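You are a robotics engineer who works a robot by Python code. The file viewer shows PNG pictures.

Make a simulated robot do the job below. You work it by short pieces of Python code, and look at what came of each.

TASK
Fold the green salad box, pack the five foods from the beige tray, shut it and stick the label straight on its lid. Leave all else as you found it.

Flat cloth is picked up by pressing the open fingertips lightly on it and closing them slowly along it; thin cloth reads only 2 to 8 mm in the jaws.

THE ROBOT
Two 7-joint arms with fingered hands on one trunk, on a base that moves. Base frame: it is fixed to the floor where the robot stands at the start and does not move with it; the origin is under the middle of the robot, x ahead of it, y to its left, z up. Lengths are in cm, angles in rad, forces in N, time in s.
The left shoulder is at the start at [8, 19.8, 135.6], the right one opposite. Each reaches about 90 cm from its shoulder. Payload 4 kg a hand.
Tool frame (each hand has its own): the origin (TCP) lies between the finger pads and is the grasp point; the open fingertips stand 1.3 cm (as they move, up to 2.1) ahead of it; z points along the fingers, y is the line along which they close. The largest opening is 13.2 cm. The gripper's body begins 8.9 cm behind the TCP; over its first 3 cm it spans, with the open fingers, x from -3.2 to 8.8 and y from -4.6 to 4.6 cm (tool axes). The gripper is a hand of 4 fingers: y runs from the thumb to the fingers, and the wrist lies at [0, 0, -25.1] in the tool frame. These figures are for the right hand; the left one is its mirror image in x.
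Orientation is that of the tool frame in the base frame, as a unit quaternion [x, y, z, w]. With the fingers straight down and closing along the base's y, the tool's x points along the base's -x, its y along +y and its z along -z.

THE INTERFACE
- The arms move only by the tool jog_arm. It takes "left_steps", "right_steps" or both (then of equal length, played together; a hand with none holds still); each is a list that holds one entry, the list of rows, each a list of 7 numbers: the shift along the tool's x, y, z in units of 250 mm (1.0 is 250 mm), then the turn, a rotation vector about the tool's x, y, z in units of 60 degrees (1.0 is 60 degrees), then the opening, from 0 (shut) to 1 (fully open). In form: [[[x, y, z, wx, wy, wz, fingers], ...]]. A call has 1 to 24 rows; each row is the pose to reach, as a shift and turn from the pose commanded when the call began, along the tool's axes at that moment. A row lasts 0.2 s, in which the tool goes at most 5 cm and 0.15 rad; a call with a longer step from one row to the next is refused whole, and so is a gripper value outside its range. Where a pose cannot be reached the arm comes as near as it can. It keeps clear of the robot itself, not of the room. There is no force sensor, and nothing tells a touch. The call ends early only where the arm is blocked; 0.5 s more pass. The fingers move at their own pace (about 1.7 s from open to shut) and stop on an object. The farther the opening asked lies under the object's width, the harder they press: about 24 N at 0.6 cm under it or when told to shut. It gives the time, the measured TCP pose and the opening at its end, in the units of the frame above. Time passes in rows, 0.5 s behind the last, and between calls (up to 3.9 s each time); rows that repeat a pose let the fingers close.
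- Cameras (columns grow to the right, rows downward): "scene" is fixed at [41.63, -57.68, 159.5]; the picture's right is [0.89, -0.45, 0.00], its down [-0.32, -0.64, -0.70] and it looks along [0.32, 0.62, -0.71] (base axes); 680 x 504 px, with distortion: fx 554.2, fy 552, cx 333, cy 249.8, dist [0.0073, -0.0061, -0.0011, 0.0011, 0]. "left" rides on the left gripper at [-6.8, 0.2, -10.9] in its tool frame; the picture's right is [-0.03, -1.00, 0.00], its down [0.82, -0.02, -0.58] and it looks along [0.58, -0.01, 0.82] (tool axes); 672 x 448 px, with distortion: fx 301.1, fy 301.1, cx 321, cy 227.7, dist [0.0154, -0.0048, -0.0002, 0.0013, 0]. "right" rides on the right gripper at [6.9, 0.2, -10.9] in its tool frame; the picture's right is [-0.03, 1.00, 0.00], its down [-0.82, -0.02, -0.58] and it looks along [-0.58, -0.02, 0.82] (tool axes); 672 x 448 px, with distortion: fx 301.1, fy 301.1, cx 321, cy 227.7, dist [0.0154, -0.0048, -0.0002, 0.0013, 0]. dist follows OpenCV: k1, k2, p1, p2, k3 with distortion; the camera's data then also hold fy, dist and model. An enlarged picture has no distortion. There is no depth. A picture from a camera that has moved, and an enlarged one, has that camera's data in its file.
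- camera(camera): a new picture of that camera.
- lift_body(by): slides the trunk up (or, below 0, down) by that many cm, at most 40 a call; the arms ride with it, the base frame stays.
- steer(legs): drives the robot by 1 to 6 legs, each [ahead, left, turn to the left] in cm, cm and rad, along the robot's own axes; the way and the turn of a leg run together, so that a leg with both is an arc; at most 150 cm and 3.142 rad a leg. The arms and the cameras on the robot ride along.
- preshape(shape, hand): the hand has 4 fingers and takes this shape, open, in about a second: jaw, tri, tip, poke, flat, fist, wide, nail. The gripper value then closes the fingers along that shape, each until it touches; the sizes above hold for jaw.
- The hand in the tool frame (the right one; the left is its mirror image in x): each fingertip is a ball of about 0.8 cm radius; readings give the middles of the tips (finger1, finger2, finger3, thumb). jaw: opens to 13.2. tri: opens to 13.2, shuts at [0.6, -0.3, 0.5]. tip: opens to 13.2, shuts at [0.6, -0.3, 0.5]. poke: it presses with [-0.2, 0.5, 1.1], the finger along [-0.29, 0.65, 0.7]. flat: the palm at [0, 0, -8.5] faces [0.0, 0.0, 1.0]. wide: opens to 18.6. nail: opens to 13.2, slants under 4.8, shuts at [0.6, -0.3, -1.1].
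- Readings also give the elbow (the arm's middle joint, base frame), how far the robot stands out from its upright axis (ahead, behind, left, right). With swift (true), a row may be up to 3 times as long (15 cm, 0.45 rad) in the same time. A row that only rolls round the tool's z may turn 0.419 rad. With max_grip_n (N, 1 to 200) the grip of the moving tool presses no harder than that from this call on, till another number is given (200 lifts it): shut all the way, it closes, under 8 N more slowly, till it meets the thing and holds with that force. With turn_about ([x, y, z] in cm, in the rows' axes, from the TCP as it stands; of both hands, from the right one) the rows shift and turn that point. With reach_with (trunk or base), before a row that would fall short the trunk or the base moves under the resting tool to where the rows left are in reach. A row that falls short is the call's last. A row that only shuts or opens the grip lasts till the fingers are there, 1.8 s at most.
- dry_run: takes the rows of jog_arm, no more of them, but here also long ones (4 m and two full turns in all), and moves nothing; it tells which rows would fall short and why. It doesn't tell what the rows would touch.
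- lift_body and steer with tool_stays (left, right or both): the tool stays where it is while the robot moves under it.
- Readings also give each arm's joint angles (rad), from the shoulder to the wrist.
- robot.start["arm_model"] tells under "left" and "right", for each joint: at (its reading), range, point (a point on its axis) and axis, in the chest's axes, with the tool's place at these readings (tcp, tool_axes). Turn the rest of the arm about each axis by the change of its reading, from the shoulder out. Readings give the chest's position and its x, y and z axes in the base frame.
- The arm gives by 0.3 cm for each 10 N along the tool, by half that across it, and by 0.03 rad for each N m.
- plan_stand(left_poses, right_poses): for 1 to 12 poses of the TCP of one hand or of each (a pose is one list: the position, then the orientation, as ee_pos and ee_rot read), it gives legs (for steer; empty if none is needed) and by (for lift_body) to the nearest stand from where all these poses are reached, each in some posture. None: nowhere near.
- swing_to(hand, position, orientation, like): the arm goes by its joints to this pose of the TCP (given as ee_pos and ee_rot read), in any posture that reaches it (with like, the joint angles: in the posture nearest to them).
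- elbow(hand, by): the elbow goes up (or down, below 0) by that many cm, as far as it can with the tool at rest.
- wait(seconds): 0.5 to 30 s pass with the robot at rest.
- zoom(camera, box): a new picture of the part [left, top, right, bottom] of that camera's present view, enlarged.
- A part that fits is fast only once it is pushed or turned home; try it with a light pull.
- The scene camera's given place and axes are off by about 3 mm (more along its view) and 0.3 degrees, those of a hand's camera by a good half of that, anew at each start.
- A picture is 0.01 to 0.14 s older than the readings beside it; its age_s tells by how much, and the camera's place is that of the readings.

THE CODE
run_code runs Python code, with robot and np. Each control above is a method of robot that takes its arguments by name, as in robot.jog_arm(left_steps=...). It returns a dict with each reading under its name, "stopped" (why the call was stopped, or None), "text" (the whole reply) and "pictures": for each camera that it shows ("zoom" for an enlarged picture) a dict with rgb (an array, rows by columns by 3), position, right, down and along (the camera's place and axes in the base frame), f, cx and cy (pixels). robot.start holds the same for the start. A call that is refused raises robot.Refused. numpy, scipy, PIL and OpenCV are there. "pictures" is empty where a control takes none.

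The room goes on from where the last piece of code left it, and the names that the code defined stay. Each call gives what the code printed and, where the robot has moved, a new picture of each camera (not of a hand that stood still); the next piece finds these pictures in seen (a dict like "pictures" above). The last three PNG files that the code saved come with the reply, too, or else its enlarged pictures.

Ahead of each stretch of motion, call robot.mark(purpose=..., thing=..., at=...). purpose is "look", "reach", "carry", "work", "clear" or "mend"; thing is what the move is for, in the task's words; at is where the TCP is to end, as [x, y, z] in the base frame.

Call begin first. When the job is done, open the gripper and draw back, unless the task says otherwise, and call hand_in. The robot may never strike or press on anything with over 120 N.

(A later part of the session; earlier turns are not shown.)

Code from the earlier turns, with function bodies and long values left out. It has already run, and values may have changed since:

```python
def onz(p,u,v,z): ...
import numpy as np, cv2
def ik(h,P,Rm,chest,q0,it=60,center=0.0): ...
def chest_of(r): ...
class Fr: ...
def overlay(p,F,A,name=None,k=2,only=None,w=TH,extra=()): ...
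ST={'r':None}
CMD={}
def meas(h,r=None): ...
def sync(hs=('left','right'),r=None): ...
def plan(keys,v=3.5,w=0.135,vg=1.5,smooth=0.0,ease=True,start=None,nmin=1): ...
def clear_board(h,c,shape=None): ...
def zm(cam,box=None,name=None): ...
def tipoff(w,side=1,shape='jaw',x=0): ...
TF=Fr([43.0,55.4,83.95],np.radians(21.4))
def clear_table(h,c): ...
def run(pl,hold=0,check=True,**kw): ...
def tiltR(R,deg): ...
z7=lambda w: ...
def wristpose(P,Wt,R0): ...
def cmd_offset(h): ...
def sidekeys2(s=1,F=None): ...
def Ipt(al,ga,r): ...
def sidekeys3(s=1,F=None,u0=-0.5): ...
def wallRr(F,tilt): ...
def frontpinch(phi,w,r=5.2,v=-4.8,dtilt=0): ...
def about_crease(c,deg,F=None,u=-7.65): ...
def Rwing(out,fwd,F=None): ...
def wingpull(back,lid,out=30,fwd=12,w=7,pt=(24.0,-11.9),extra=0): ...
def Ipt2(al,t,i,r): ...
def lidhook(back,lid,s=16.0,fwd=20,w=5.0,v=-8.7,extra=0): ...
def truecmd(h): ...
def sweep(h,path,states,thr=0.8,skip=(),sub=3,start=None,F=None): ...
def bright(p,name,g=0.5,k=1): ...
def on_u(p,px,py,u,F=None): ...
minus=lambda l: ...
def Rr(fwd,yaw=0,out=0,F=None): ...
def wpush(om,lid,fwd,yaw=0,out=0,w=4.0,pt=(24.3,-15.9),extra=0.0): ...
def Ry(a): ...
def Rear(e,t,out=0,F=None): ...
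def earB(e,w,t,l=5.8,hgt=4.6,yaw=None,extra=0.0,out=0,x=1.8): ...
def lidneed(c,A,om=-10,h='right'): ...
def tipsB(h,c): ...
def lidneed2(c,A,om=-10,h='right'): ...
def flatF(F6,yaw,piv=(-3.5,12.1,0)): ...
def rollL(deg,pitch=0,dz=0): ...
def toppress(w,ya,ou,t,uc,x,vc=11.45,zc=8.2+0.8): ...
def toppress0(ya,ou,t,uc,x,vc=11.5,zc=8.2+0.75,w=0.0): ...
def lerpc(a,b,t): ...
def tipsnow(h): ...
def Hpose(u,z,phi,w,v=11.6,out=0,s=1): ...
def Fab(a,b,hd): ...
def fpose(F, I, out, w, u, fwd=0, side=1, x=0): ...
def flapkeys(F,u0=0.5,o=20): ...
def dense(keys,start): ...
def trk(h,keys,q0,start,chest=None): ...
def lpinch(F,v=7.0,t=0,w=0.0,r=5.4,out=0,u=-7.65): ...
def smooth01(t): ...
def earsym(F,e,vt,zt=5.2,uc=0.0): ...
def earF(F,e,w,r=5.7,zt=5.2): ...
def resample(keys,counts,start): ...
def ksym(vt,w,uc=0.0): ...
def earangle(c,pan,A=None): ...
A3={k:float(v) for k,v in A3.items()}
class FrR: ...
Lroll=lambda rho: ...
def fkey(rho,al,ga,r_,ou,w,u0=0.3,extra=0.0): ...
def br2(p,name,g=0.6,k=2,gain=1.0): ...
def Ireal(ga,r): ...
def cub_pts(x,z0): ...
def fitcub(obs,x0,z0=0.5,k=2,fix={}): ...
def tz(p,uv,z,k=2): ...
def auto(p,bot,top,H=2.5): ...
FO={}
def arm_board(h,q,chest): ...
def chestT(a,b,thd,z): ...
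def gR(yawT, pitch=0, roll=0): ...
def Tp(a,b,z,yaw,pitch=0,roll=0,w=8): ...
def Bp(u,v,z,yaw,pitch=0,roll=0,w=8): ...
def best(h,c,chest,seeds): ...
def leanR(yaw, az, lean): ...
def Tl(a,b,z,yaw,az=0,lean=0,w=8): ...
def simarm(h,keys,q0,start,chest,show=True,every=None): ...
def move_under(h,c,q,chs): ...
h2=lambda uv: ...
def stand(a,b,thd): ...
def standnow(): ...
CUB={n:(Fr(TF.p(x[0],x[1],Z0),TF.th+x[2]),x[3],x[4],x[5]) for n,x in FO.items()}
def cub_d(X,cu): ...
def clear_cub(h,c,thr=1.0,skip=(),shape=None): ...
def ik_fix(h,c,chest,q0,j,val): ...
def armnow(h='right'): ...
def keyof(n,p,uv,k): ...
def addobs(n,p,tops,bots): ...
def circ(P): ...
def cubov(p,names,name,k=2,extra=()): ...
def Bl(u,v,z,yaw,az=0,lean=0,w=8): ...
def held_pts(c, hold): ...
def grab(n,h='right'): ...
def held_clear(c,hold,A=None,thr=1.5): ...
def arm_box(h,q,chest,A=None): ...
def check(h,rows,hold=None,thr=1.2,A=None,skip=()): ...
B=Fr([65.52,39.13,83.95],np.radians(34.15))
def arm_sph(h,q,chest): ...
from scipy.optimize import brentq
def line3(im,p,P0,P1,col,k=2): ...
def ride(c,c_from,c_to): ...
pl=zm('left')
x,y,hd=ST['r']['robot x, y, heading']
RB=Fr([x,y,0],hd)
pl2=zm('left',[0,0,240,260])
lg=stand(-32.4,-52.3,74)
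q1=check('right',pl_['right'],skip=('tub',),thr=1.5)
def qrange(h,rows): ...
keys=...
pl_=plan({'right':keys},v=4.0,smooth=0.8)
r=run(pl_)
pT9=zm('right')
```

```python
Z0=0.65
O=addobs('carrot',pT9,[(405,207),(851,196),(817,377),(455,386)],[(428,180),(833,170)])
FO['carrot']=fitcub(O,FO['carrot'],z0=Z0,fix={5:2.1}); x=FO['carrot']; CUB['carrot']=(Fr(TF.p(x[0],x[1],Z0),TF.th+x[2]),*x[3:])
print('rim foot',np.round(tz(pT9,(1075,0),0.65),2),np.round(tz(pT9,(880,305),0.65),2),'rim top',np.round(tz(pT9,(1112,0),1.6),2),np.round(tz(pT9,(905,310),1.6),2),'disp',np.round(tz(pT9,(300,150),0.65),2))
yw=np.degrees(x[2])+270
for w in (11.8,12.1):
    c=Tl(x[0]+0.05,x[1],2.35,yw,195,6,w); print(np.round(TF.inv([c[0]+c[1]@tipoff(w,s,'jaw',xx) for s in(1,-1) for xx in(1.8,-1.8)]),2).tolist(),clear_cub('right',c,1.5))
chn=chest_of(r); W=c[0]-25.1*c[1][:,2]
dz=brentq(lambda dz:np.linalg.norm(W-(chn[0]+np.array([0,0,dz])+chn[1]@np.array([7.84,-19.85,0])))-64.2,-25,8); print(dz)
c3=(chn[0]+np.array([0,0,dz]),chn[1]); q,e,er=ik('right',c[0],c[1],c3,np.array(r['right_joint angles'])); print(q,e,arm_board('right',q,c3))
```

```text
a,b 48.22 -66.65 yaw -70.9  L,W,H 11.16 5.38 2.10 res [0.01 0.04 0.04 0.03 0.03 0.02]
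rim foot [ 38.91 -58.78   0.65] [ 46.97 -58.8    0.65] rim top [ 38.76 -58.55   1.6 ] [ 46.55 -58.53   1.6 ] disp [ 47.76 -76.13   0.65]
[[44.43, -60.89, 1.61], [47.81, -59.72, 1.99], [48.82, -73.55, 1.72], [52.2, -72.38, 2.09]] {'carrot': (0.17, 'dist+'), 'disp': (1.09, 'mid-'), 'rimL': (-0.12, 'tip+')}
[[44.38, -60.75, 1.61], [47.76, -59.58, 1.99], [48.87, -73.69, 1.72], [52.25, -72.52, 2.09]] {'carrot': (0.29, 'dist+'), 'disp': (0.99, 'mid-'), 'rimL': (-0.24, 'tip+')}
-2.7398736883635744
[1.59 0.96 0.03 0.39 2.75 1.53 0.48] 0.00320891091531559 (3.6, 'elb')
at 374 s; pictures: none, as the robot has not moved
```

```python
kh=Tl(48.0,-66.75,5.1,yw,195,6,11.9)
r=run({'right':resample([kh],[2],CMD['right'])}); armnow()
P=meas('right')[0]; print(TF.inv(P)); by=(83.95+2.35)-P[2]
r=robot.lift_body(by=float(by)); print(r['stopped']); sync(r=r); standnow(); armnow(); print(TF.inv(meas('right')[0]))
c=CMD['right']; wk=9.5
r=run({'right':[(c[0],c[1],wk)]*2},max_grip_n=12); print(r['right_fingertips'])
pT10=zm('right'); cubov(pT10,['carrot','disp'],'r.png'); print(r['trunk travel left (down, up)'])
```

```text
left box [-44.86  31.64  13.46] meas-cmd [ 0.17 -0.16  0.23] rot [0.16 0.03 0.  ] w 3.59 q [-0.06 -0.26  0.96  1.33  1.1  -2.64 -2.06]
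right box [ 22.73 -49.76   4.88] meas-cmd [ 0.15 -0.17 -0.22] rot [0.19 0.1  0.15] w 11.76 q [1.59 0.97 0.03 0.38 2.75 1.54 0.47]
t 376.0 chest [32.5, -4.86, 139.07] stopped None
arm-board (5.4, 'elb') fk-meas [0.28 0.05 0.12] elbow [ 17.4 -58.9  39.5] [ 18.  -59.   39.4] D 64.2
[ 48.18 -66.88   4.88]
None
stand [-31.84 -52.21] 74.2 chest z 136.6 R shoulder [-10.8 -50.2  52.6] L shoulder [-48.9 -39.3  52.7]
arm-board (3.5, 'elb') fk-meas [-0.04 -0.1   0.03] elbow [ 17.5 -59.3  36.5] [ 17.7 -59.   36.8] D 64.2
[ 48.17 -66.84   2.36]
left box [-44.9   31.7   10.77] meas-cmd [-0.01 -0.04 -0.03] rot [0. 0. 0.] w 3.59 q [-0.06 -0.26  0.96  1.33  1.1  -2.64 -2.06]
right box [ 22.74 -49.7    2.39] meas-cmd [0.01 0.02 0.03] rot [-0.05 -0.22 -0.15] w 10.84 q [1.59 0.97 0.03 0.38 2.75 1.53 0.47]
t 378.0 chest [32.25, -4.95, 136.6] stopped None
[[1.72, 6.05, 0.62], [-1.83, 6.02, 0.53], [-1.83, -6.16, 0.63], [1.81, -6.07, 0.6]]
[-77.4, 6.6]
at 378 s; pictures: scene, right, left, r.png
```

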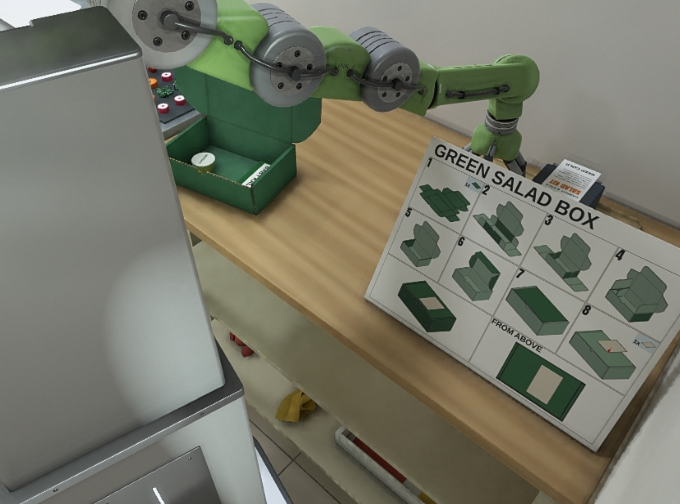

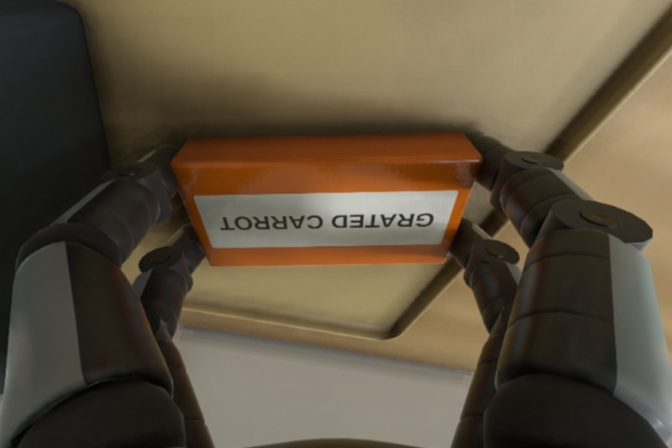

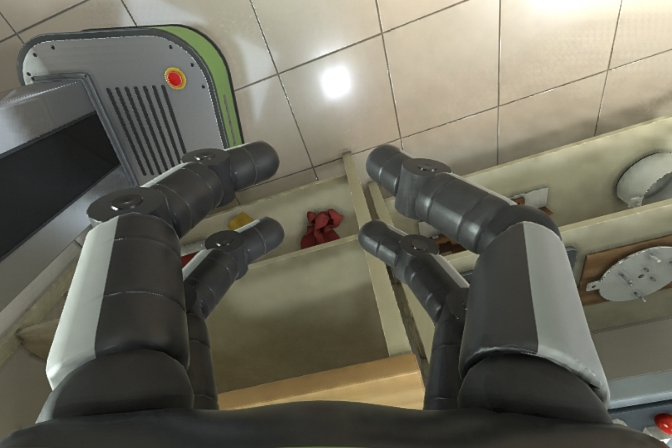

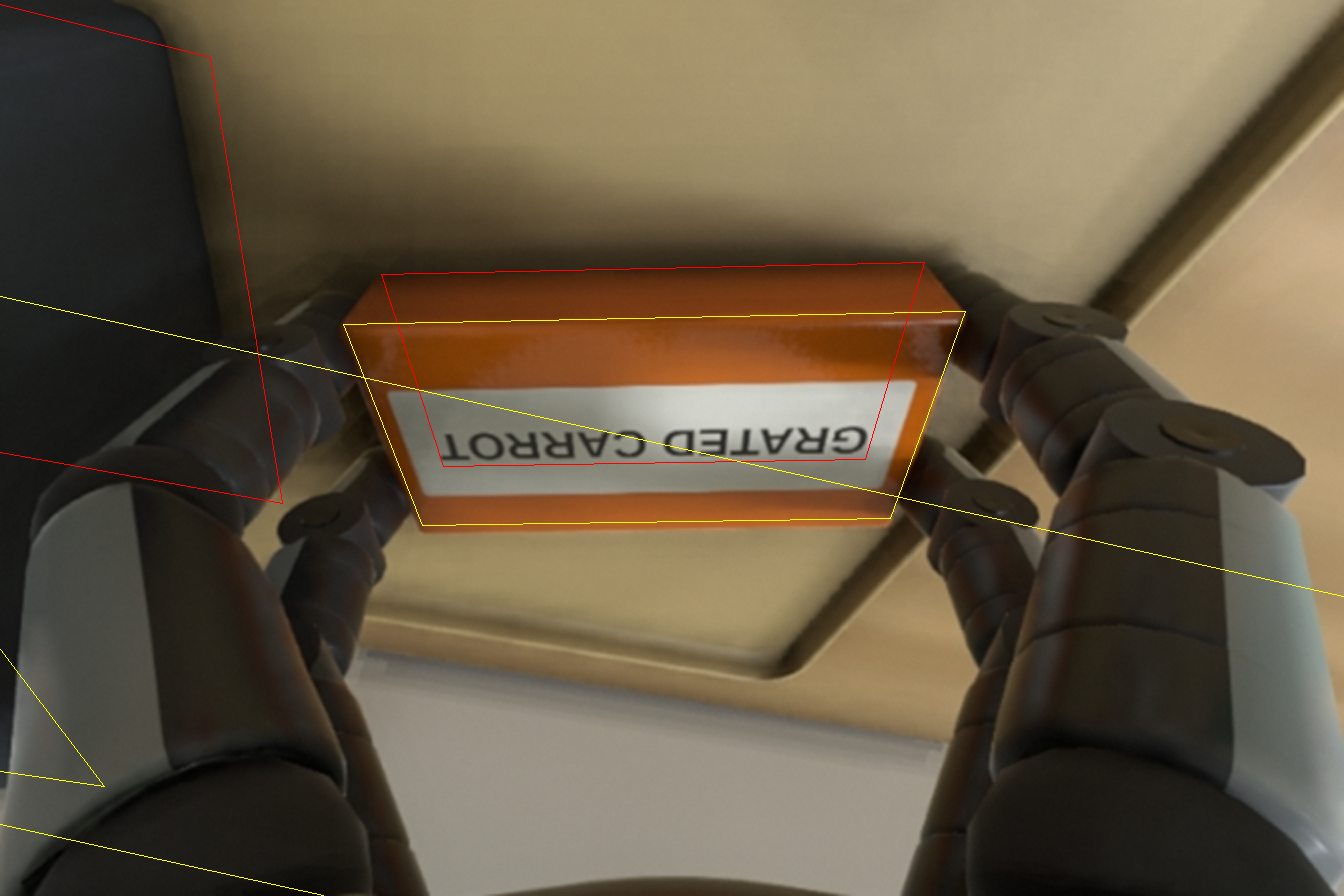

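```python
HC=grab('carrot')
robot.mark(purpose='carry',thing='grated carrot',at=[float(x) for x in B.p(0.2,0.3,2.2)])
r=robot.lift_body(by=6.4); print(r['stopped']); sync(r=r); standnow(); CMD['right']=(CMD['right'][0],CMD['right'][1],wk); print(r['right_gripper_width'])
def placepose(hold,Fo,w):
    Rr_,p_=hold[:2]; R=Fo.R@Rr_.T; return (Fo.o-R@p_,R,w)
Fo=Fr(B.p(0.15,0.3,0.5),B.th); pk=placepose(HC,Fo,wk); print(B.inv(pk[0]),np.round(B.R.T@pk[1],2))
hov=(pk[0]+np.array([0,0,9.8]),pk[1],wk)
keys=[Tl(41,-59,11.5,204,199,5,wk),Tl(28,-50.5,13,218,199,2,wk),Tl(18.5,-41,13,248,30,3,wk),hov]
pl_=plan({'right':keys},v=3.9,smooth=0.8); print(len(pl_['right'])); check('right',pl_['right']+resample([pk],[3],hov),HC,thr=1.3); qrange('right',pl_['right'])
```

```text
None
stand [-31.84 -52.21] 74.2 chest z 142.77 R shoulder [-10.4 -50.3  58.8] L shoulder [-48.6 -39.3  58.9]
10.8
[0.3  0.21 2.24] [[ 0.   -1.    0.  ]
 [-0.99  0.    0.1 ]
 [-0.1  -0.   -0.99]]
17
0 [ 47.  -65.5   9.2] [1.57 0.72 0.31 0.46 2.69 1.68 0.42] 
4 [ 36.1 -55.8  12.1] [ 1.43 -0.03  0.93  0.89  2.44  2.14  0.19] 
8 [ 24.7 -47.2  13. ] [ 1.21 -0.53  1.21  1.16  2.29  2.32 -0.05] 
12 [ 17.6 -36.   12.7] [ 0.84 -0.68  1.27  1.24  2.29  2.34 -0.19] 
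16 [ 15.3 -23.1  12. ] [ 0.54 -0.48  1.16  1.15  2.45  2.2  -0.23] 
18 [ 15.3 -23.1   5.5] [ 0.54 -0.41  0.97  1.12  2.58  1.97 -0.11]  box {'back': (1.09, 'mid-'), 'lid': (1.07, 'mid-')}
19 [ 15.3 -23.1   2.2] [ 0.54 -0.37  0.88  1.08  2.64  1.86 -0.06]  box {'base': (0.43, 'tip+'), 'front': (1.13, 'prox+'), 'back': (0.56, 'prox-'), 'lid': (0.59, 'prox-')}
q min [ 0.54 -0.7   0.31  0.46  2.24  1.68 -0.23] max [1.57 0.72 1.29 1.24 2.69 2.37 0.42]
at 379 s; pictures: scene, right, left
```

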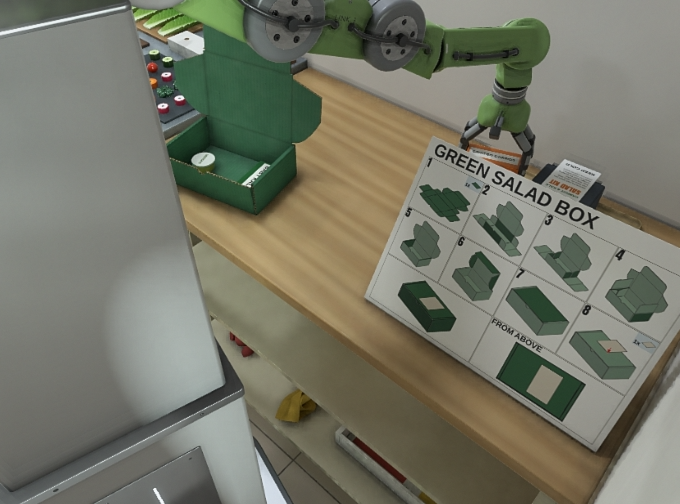

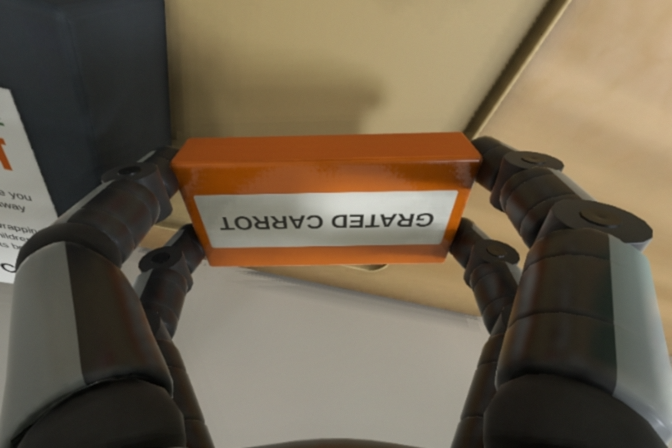

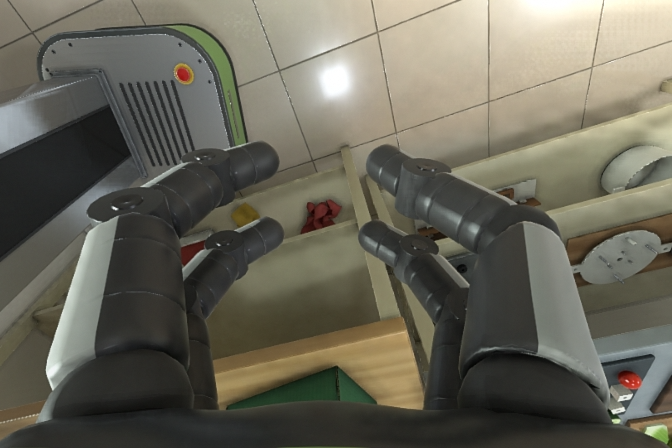

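```python
keys=[Tl(41,-59,11.5,204,199,3,wk),Tl(28,-50.5,13,215,0,5,wk),Tl(19,-41.5,13,238,20,12,wk),Bl(0,-9,13,262,50,6,wk),hov]
pl_=plan({'right':keys},v=3.9,smooth=0.8); print(len(pl_['right'])); check('right',pl_['right'],HC,thr=1.5); qrange('right',pl_['right'])
r=run(pl_); standnow()
pr=zm('right'); overlay(pr,Fr([B.o[0],B.o[1],84.35],B.th),A3,'r.png')
```

```text
19
0 [ 47.  -65.5   9.2] [1.57 0.73 0.3  0.46 2.68 1.68 0.43] 
4 [ 36.1 -55.8  12.1] [1.42 0.04 0.92 0.8  2.38 2.19 0.19] 
8 [ 24.3 -46.8  13. ] [ 1.19 -0.43  1.28  0.94  2.16  2.48 -0.07] 
12 [ 18.2 -37.8  13. ] [ 0.86 -0.61  1.39  0.98  2.13  2.49 -0.25] 
16 [ 16.3 -28.5  12.6] [ 0.62 -0.56  1.29  1.07  2.3   2.31 -0.31] 
18 [ 15.3 -23.1  12. ] [ 0.54 -0.5   1.18  1.12  2.46  2.18 -0.22] 
q min [ 0.54 -0.61  0.3   0.46  2.1   1.68 -0.36] max [1.57 0.73 1.39 1.12 2.68 2.56 0.43]
left box [-44.85  31.73  17.11] meas-cmd [-0.02  0.05 -0.1 ] rot [-0.19  0.13 -0.  ] w 3.59 q [-0.06 -0.27  0.97  1.32  1.1  -2.63 -2.06]
right box [ 0.17  0.31 12.15] meas-cmd [-0.13  0.09  0.11] rot [-0.01  0.21 -0.13] w 10.71 q [ 0.55 -0.46  1.11  1.18  2.44  2.22 -0.25]
t 383.9 chest [32.19, -4.85, 142.96] stopped None
stand [-31.84 -52.21] 74.2 chest z 142.96 R shoulder [-10.8 -50.1  59. ] L shoulder [-49.  -39.1  59. ]
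at 384 s; pictures: scene, right, r.png
```

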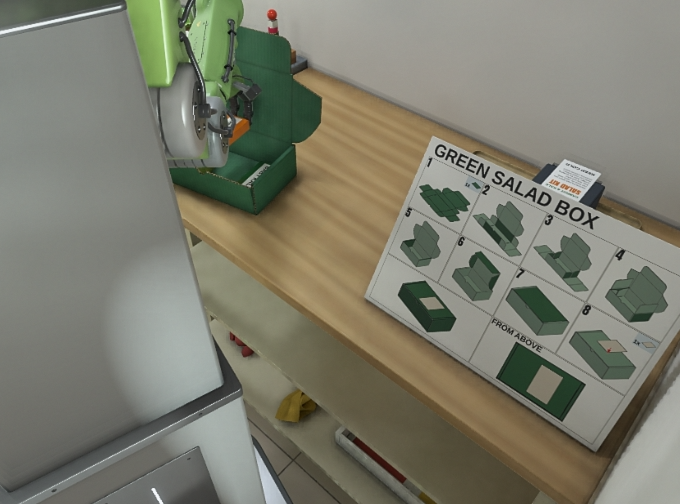

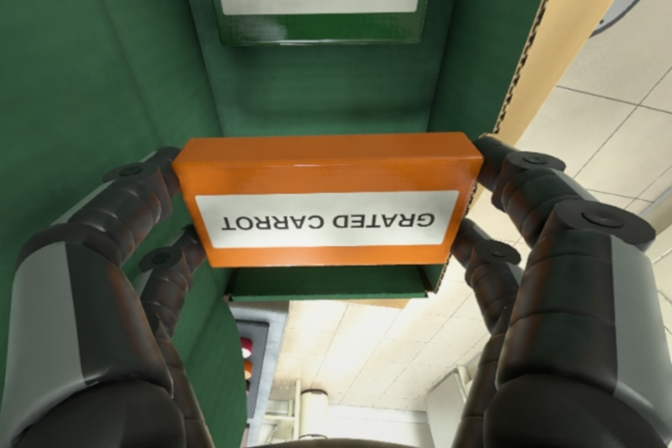

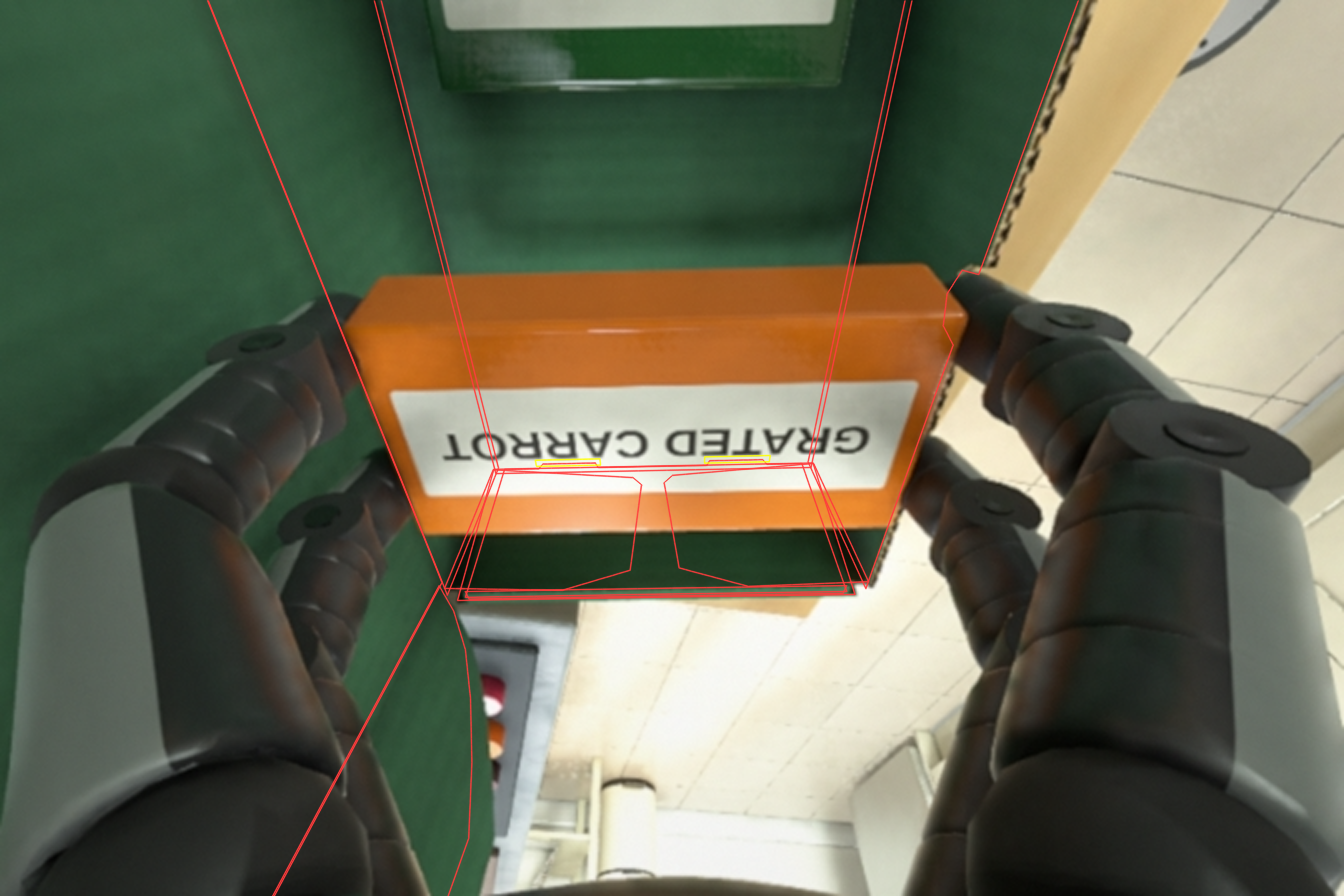

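```python
Fo=Fr(B.p(-0.05,0.3,0.5),B.th); pk=placepose(HC,Fo,wk); po=(pk[0],pk[1],11.6)
rows=resample([(pk[0]+np.array([0,0,1.0]),pk[1],wk),pk],[3,2],CMD['right'])+[po]*2
r=run({'right':rows}); CUB['carrot']=(Fo,11.0,5.35,2.1)
pr=zm('right'); br2(pr,'r0.png',0.7,2,1.2)
chn=chest_of(r)
for az,ln in [(0,0),(65,3),(65,5),(-25,8),(20,7)]:
    c=Tl(36,-66.25,2.2,155,az,ln,7.6); q,e,er=ik('right',c[0],c[1],chn,np.array([1.6,0.35,0.45,0.75,2.55,1.8,1.1])); print('wal',az,ln,np.round(q,2),arm_board('right',q,chn),clear_board('right',c),clear_cub('right',c,1))
for az,ln in [(0,8),(0,10),(0,11),(20,11),(20,13)]:
    c=Tl(35.15,-74.5,2.3,182.5,az,ln,5.9); q,e,er=ik('right',c[0],c[1],chn,np.array([1.7,0.7,0.15,0.55,2.55,1.8,0.8])); print('tom',az,ln,np.round(q,2),round(e,2),'D %.1f'%np.linalg.norm(c[0]-25.1*c[1][:,2]-chn[0]-chn[1]@np.array([7.84,-19.85,0])),arm_board('right',q,chn),clear_board('right',c))
```

```text
left box [-44.86  31.75  17.11] meas-cmd [-0.04  0.07 -0.1 ] rot [-0.09  0.06 -0.11] w 3.59 q [-0.06 -0.27  0.96  1.33  1.09 -2.63 -2.07]
right box [0.09 0.34 2.31] meas-cmd [-0.01  0.13  0.07] rot [-0.   -0.05 -0.05] w 11.57 q [ 0.55 -0.35  0.83  1.11  2.64  1.87 -0.07]
t 387.0 chest [32.22, -4.93, 143.03] stopped None
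wal 0 0 [1.62 0.32 0.43 0.74 2.58 1.8  1.11] (1.2, 'fore') (3.0, 'cam') {'walnuts': (0.2, 'tip-'), 'tomatoes': (-0.18, 'dist-')}
wal 65 3 [1.6  0.33 0.43 0.73 2.53 1.81 1.14] (2.2, 'fore') (3.5, 'cam') {'walnuts': (0.22, 'tip-'), 'tomatoes': (0.0, 'tip-')}
wal 65 5 [1.58 0.34 0.42 0.72 2.49 1.81 1.16] (2.8, 'fore') (3.8, 'cam') {'walnuts': (0.22, 'tip-'), 'tomatoes': (-0.01, 'tip-')}
wal -25 8 [1.63 0.54 0.31 0.53 2.57 1.84 1.09] (1.7, 'fore') (4.0, 'cam') {'walnuts': (0.2, 'tip-'), 'tomatoes': (-0.32, 'dist-')}
wal 20 7 [1.59 0.47 0.36 0.6  2.49 1.84 1.14] (2.9, 'fore') (4.4, 'cam') {'walnuts': (0.23, 'tip-'), 'tomatoes': (0.0, 'tip-')}
tom 0 8 [1.75 0.76 0.09 0.46 2.55 1.73 0.55] 0.01 D 63.7 (1.0, 'fore') (2.5, 'cam')
tom 0 10 [ 1.74  0.9  -0.02  0.36  2.56  1.67  0.59] 0.0 D 64.4 (2.5, 'fore') (3.0, 'cam')
tom 0 11 [ 1.74  1.05 -0.21  0.33  2.58  1.6   0.63] 0.04 D 64.8 (3.6, 'fore') (3.2, 'cam')
tom 20 11 [1.71 0.8  0.06 0.42 2.49 1.71 0.61] 0.01 D 64.0 (1.6, 'fore') (3.0, 'cam')
tom 20 13 [ 1.7   0.95 -0.08  0.33  2.49  1.64  0.67] 0.01 D 64.6 (3.1, 'fore') (3.4, 'cam')
at 387 s; pictures: scene, right, r0.png
```

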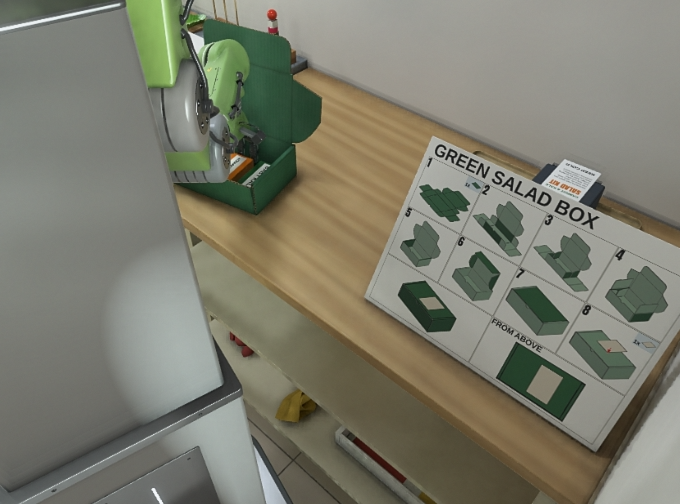

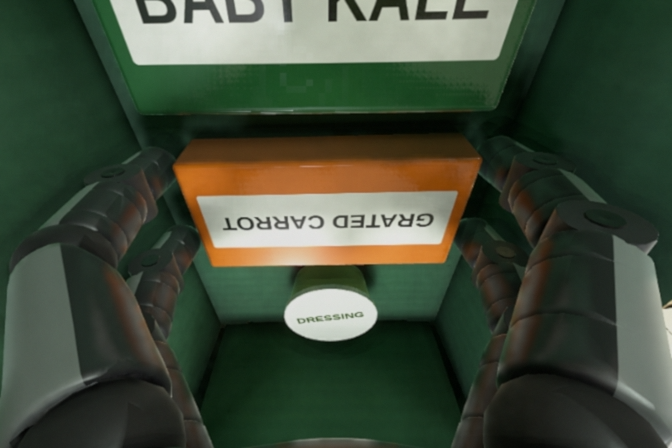

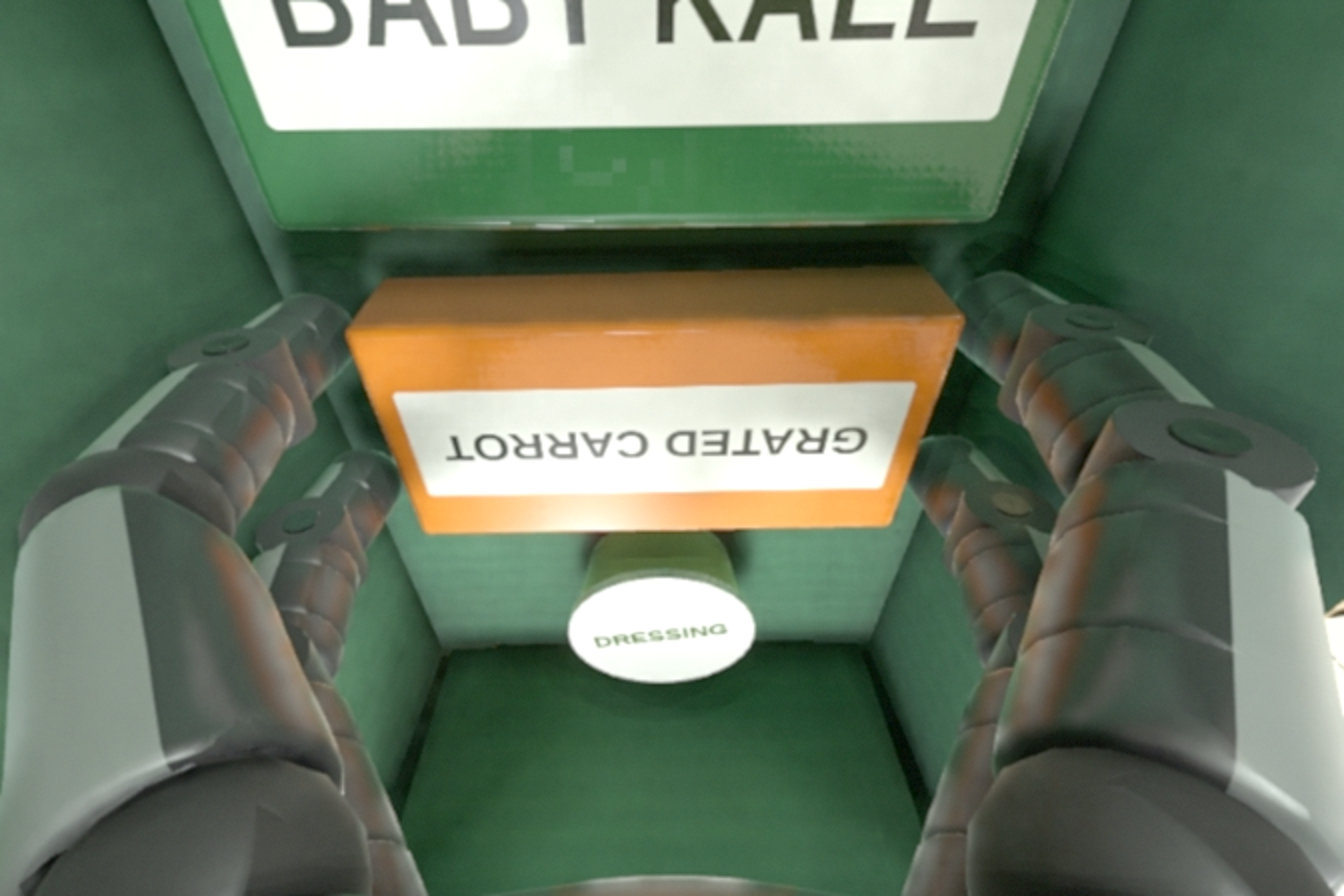

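```python
c=CMD['right']
keys=[(c[0]+np.array([0,0,9.0]),c[1],11.6),Bl(0.3,-9,12.5,250,50,6,10),Tl(20,-41.5,12.5,220,20,11,9),Tl(29,-52,11,180,10,7,8),Tl(35.8,-65.5,8.0,156,25,5.5,7.7)]
pl_=plan({'right':keys},v=4.0,smooth=0.8); print(len(pl_['right'])); q1=check('right',pl_['right'],thr=1.3,skip=('carrot',)); qrange('right',pl_['right'])
simarm('right',[Tl(36,-66.25,2.3,155,25,5.5,7.6)],q1,keys[-1],chest_of(r))
```

```text
21
0 [ 15.1 -23.1   4.2] [ 0.55 -0.37  0.88  1.14  2.6   1.94 -0.1 ]  box {'front': (0.51, 'tip+'), 'back': (0.3, 'tip-'), 'lid': (0.7, 'mid-')}
1 [ 15.1 -23.4   7.9] [ 0.55 -0.42  0.98  1.18  2.53  2.07 -0.17]  box {'front': (0.86, 'tip+'), 'back': (0.64, 'tip-'), 'lid': (0.67, 'tip-')}
2 [ 15.4 -24.5  10.6] [ 0.57 -0.46  1.06  1.2   2.45  2.18 -0.22]  box {'lid': (1.12, 'tip-')}
4 [ 16.7 -29.7  12.1] [ 0.64 -0.5   1.18  1.14  2.23  2.37 -0.21] 
8 [ 18.9 -37.5  12.5] [ 0.87 -0.51  1.22  1.08  2.09  2.54 -0.05] 
12 [ 22.8 -44.7  12. ] [ 1.12 -0.38  1.12  1.05  2.07  2.58  0.21] 
16 [ 29.7 -53.6  10.6] [ 1.36 -0.07  0.84  1.02  2.17  2.44  0.6 ] 
20 [ 35.8 -65.5   8. ] [1.58 0.33 0.48 0.83 2.34 2.13 0.96] 
q min [ 0.55 -0.52  0.48  0.83  2.06  1.94 -0.22] max [1.58 0.33 1.22 1.2  2.6  2.6  0.96]
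   [ 36.  -66.2   2.3] D 60.3 [1.59 0.45 0.28 0.74 2.48 1.87 1.12] err 0.00 0.000 arm-board min (2.5, 'fore') end 2.5 hand (4.1, 'cam')
at 387 s; pictures: none, as the robot has not moved
```

```python
robot.mark(purpose='reach',thing='walnuts',at=[float(x) for x in TF.p(36,-66.25,2.3)])
r=run(pl_); standnow(); armnow()
for n in ('walnuts',): x=FO[n]; CUB[n]=(Fr(TF.p(x[0],x[1],Z0),TF.th+x[2]),*x[3:])
pT11=zm('right'); cubov(pT11,['walnuts','tomatoes'],'r.png')
```

```text
left box [-44.82  31.71  17.13] meas-cmd [ 0.01  0.03 -0.08] rot [-0.03  0.16 -0.11] w 3.59 q [-0.06 -0.26  0.96  1.32  1.09 -2.63 -2.07]
right box [ 10.89 -45.81   8.14] meas-cmd [-0.07 -0.13  0.14] rot [ 0.22  0.22 -0.16] w 7.66 q [1.58 0.33 0.51 0.82 2.34 2.14 0.95]
t 391.7 chest [32.39, -4.91, 142.96] stopped None
stand [-31.84 -52.21] 74.2 chest z 142.96 R shoulder [-10.6 -50.2  59. ] L shoulder [-48.8 -39.3  59. ]
arm-board (4.5, 'fore') fk-meas [0.05 0.05 0.03] elbow [  8.5 -55.9  34.3] [  8.7 -56.   34.4] D 57.0
at 392 s; pictures: scene, right, r.png
```

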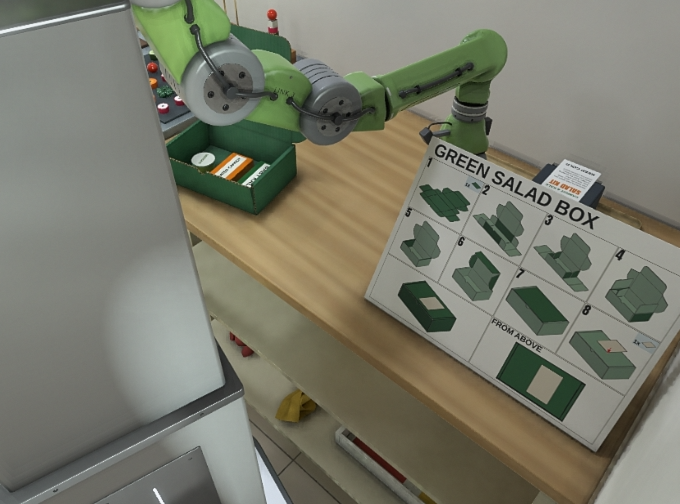

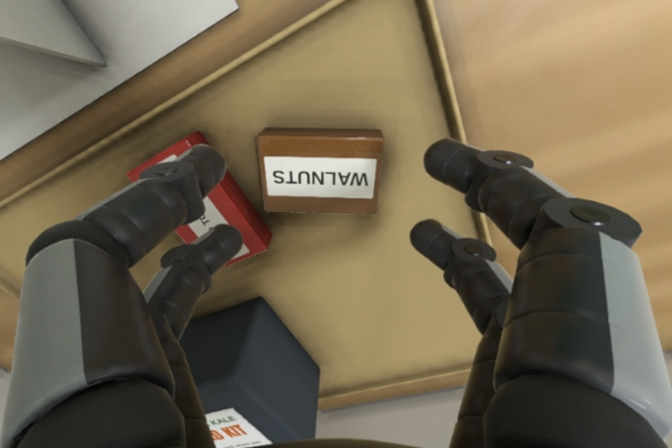

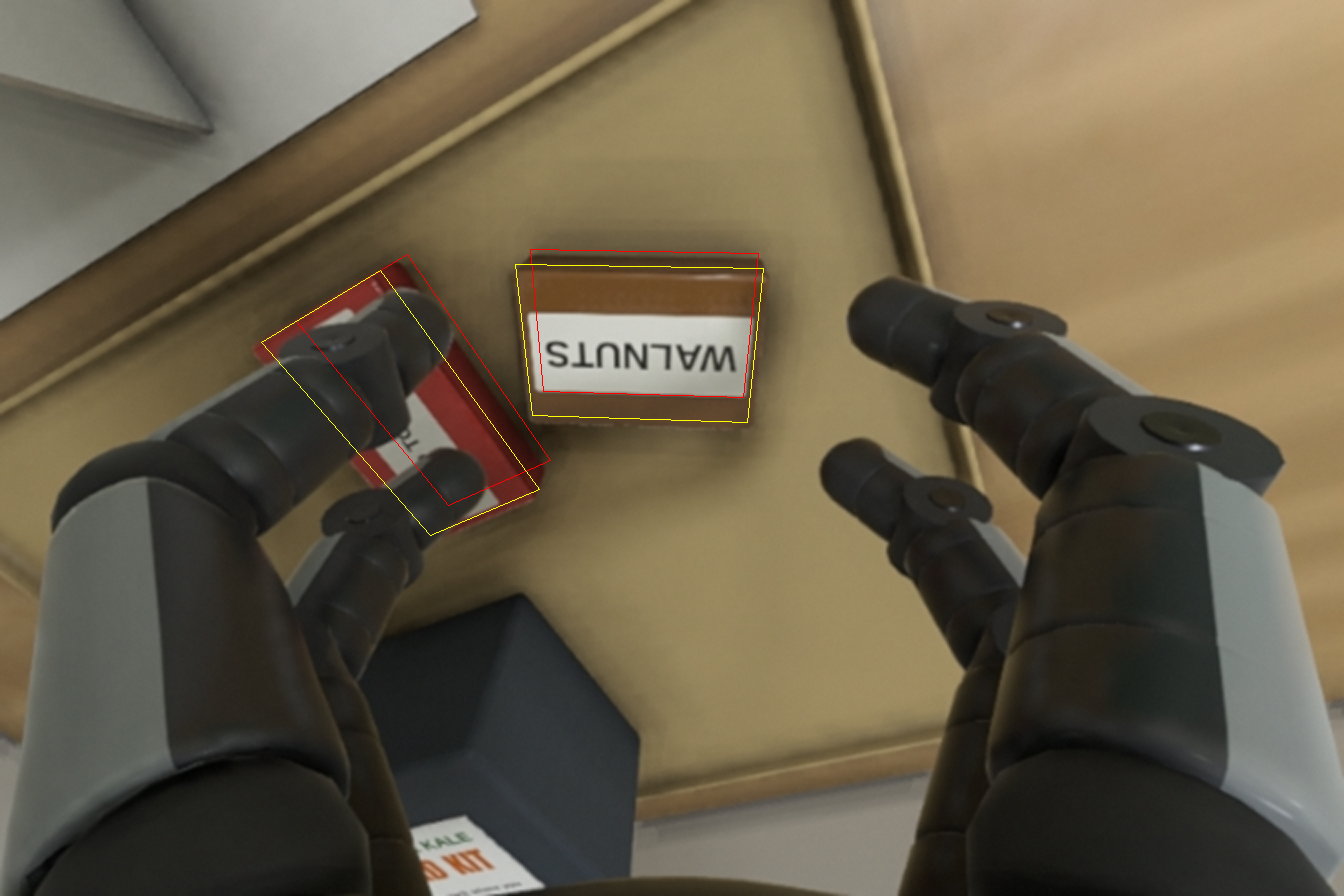

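```python
O=addobs('walnuts',pT11,[(512,270),(766,274),(753,427),(529,420)],[(530,254),(759,258)]); FO['walnuts']=fitcub(O,FO['walnuts'],z0=Z0,fix={5:1.85})
O=addobs('tomatoes',pT11,[(255,349),(378,272),(537,495)],[(403,262),(543,466)]); FO['tomatoes']=fitcub(O,FO['tomatoes'],z0=Z0,fix={5:1.9})
for n in ('walnuts','tomatoes'): x=FO[n]; CUB[n]=(Fr(TF.p(x[0],x[1],Z0),TF.th+x[2]),*x[3:])
x=FO['walnuts']; yw=np.degrees(x[2])+90; ex=np.array([np.cos(np.radians(yw)),np.sin(np.radians(yw))]); ey=np.array([np.sin(np.radians(yw)),-np.cos(np.radians(yw))])
cxy=x[:2]+0.3*ex+0.12*ey
gk=Tl(cxy[0],cxy[1],2.35,yw,25,5,7.65); print(clear_cub('right',gk,1),np.round(TF.inv([gk[0]+gk[1]@tipoff(7.65,s,'jaw',xx) for s in(1,-1) for xx in(1.8,-1.8)]),2).tolist())
wk=5.0
rows=resample([(gk[0]+np.array([0,0,2.5]),gk[1],7.65),gk],[2,2],CMD['right'])
check('right',rows,thr=0.3)
r=run({'right':rows+[(gk[0],gk[1],wk)]*2},max_grip_n=12); armnow(); print(r['right_fingertips'])
pr=zm('right'); cubov(pr,['walnuts','tomatoes'],'r.png')
```

```text
a,b 36.12 -66.45 yaw 64.7  L,W,H 7.07 4.77 1.85 res [0.03 0.02 0.07 0.04 0.06 0.05]
a,b 35.24 -74.69 yaw 1.9  L,W,H 8.41 5.03 1.90 res [0.04 0.14 0.09 0.08 0.12]
{'walnuts': (0.19, 'tip-'), 'tomatoes': (0.14, 'dist-')} [[36.2, -61.28, 1.64], [39.44, -62.82, 1.44], [32.27, -69.64, 2.26], [35.52, -71.18, 2.06]]
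0 [ 35.8 -65.9   6.4] [1.59 0.34 0.45 0.81 2.38 2.06 1.01]  arm-board (3.7, 'fore')
1 [ 35.9 -66.2   4.8] [1.59 0.37 0.4  0.79 2.43 1.99 1.05]  arm-board (2.9, 'fore')
2 [ 35.9 -66.2   3.6] [1.59 0.39 0.36 0.77 2.45 1.94 1.08]  arm-board (2.6, 'fore')
3 [ 35.9 -66.2   2.3] [1.59 0.42 0.32 0.75 2.48 1.88 1.11]  arm-board (2.3, 'fore') cub {'walnuts': (0.19, 'tip-'), 'tomatoes': (0.14, 'dist-')}
left box [-44.81  31.72  17.13] meas-cmd [ 0.01  0.04 -0.08] rot [-0.03  0.16 -0.11] w 3.59 q [-0.06 -0.26  0.96  1.32  1.09 -2.63 -2.06]
right box [ 10.77 -46.26   2.4 ] meas-cmd [-0.13  0.13  0.05] rot [-0.13  0.1   0.1 ] w 6.38 q [1.59 0.42 0.32 0.75 2.48 1.89 1.11]
t 393.9 chest [32.37, -4.89, 142.96] stopped None
arm-board (2.4, 'fore') fk-meas [ 0.18 -0.04  0.07] elbow [  9.  -56.1  33.6] [  9.1 -56.3  33.6] D 59.8
[[1.85, 4.0, 0.53], [-1.83, 4.04, 0.51], [-1.88, -4.03, 0.58], [1.9, -3.97, 0.49]]
at 394 s; pictures: scene, right, r.png
```

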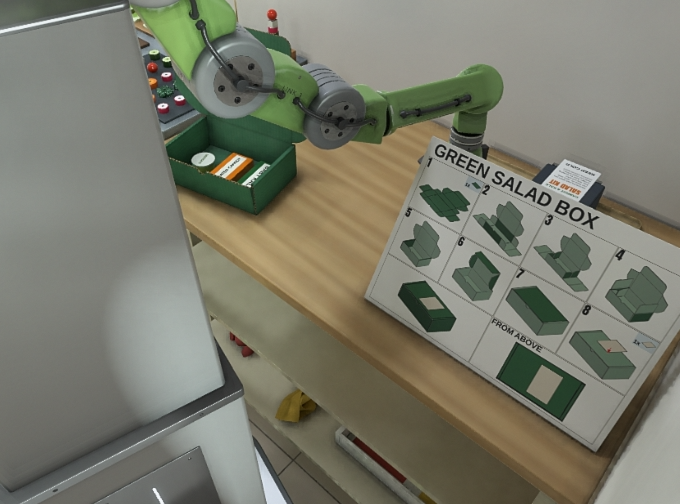

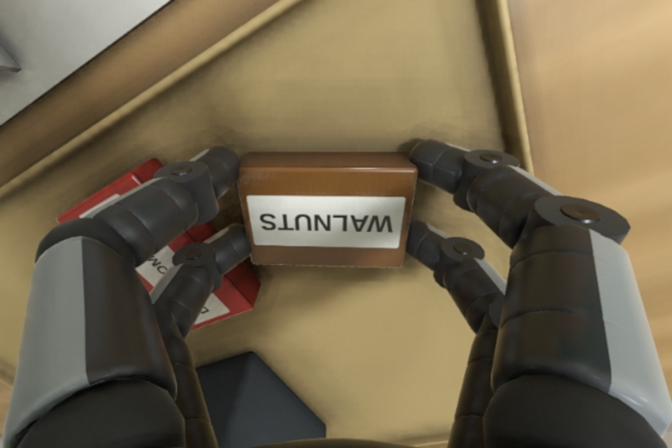

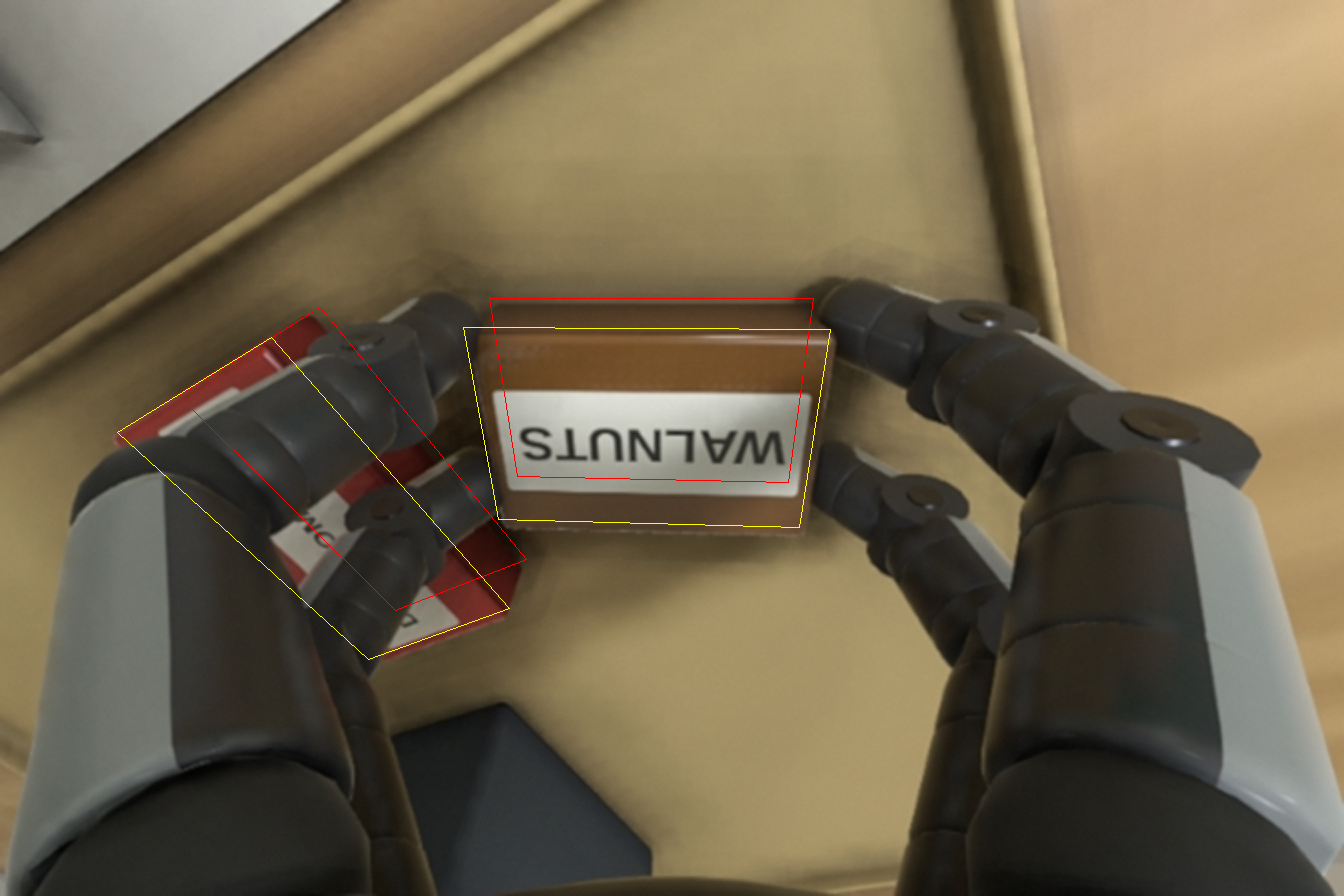

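```python
HW=grab('walnuts'); Rr_,p_=HW[:2]; HW=(Rr_,p_+np.array([-0.12,0.1,0]),*HW[2:])
for sgn in (0,np.pi):
    Fo=Fr(B.p(0.2,-7.1,2.68),B.th+sgn); pk=placepose(HW,Fo,wk)
    if (B.R.T@pk[1])[1,0]<0: break
print(B.inv(pk[0]),np.round(B.R.T@pk[1],2)); hov=(pk[0]+np.array([0,0,7.8]),pk[1],wk)
keys=[Tl(35.7,-65.8,7,156,25,5.5,wk),Tl(29,-52,11.5,183,10,7,wk),Tl(20,-41.5,12.8,225,20,11,wk),hov]
pl_=plan({'right':keys},v=3.7,smooth=0.8); print(len(pl_['right'])); check('right',pl_['right']+resample([pk],[3],hov),HW,thr=1.2); qrange('right',pl_['right'])
```

```text
[ 0.15 -7.7   4.44] [[-0.   -1.    0.07]
 [-1.   -0.   -0.06]
 [ 0.06 -0.07 -1.  ]]
20
0 [ 35.7 -65.9   4. ] [1.59 0.38 0.38 0.79 2.44 1.96 1.07]  arm-board (2.9, 'fore')
4 [ 30.8 -55.7  10.3] [ 1.4  -0.02  0.79  1.01  2.19  2.41  0.61] 
8 [ 24.4 -46.6  12.2] [ 1.18 -0.32  1.08  1.06  2.07  2.59  0.2 ] 
12 [ 19.5 -39.7  12.7] [ 0.94 -0.51  1.22  1.1   2.07  2.58 -0.08] 
16 [ 17.9 -34.3  12.4] [ 0.73 -0.58  1.19  1.23  2.18  2.38 -0.26] 
20 [ 16.9 -30.8   9.6] [ 0.62 -0.58  1.08  1.28  2.3   2.16 -0.32] 
21 [ 16.9 -30.8   7. ] [ 0.62 -0.54  1.    1.27  2.36  2.07 -0.26]  box {'topR': (0.98, 'dist-'), 'inR': (0.95, 'dist+')}
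22 [ 16.9 -30.8   4.4] [ 0.62 -0.51  0.93  1.24  2.41  1.98 -0.21]  box {'topR': (0.95, 'mid+'), 'inR': (0.93, 'mid+')} cub {'kale': (0.21, 'tip+')} held {'kale': 0.08}
q min [ 0.62 -0.61  0.38  0.79  2.04  1.96 -0.38] max [1.59 0.38 1.22 1.28 2.44 2.62 1.07]
at 394 s; pictures: none, as the robot has not moved
```

```python
robot.mark(purpose='carry',thing='walnuts',at=[float(x) for x in pk[0]])
r=run(pl_); print(r['right_fingertips'])
pr=zm('right'); cubov(pr,['kale','carrot'],'r.png')
```

```text
left box [-44.87  31.76  17.11] meas-cmd [-0.04  0.09 -0.1 ] rot [-0.09  0.06 -0.11] w 3.59 q [-0.06 -0.25  0.94  1.34  1.1  -2.64 -2.06]
right box [ 0.14 -7.58 12.28] meas-cmd [-0.02  0.12  0.04] rot [-0.25 -0.02  0.  ] w 6.37 q [ 0.63 -0.61  1.16  1.28  2.25  2.24 -0.38]
t 398.3 chest [32.27, -4.96, 143.16] stopped None
[[1.85, 4.0, 0.53], [-1.83, 4.04, 0.51], [-1.88, -4.03, 0.58], [1.9, -3.97, 0.49]]
at 398 s; pictures: scene, right, r.png
```

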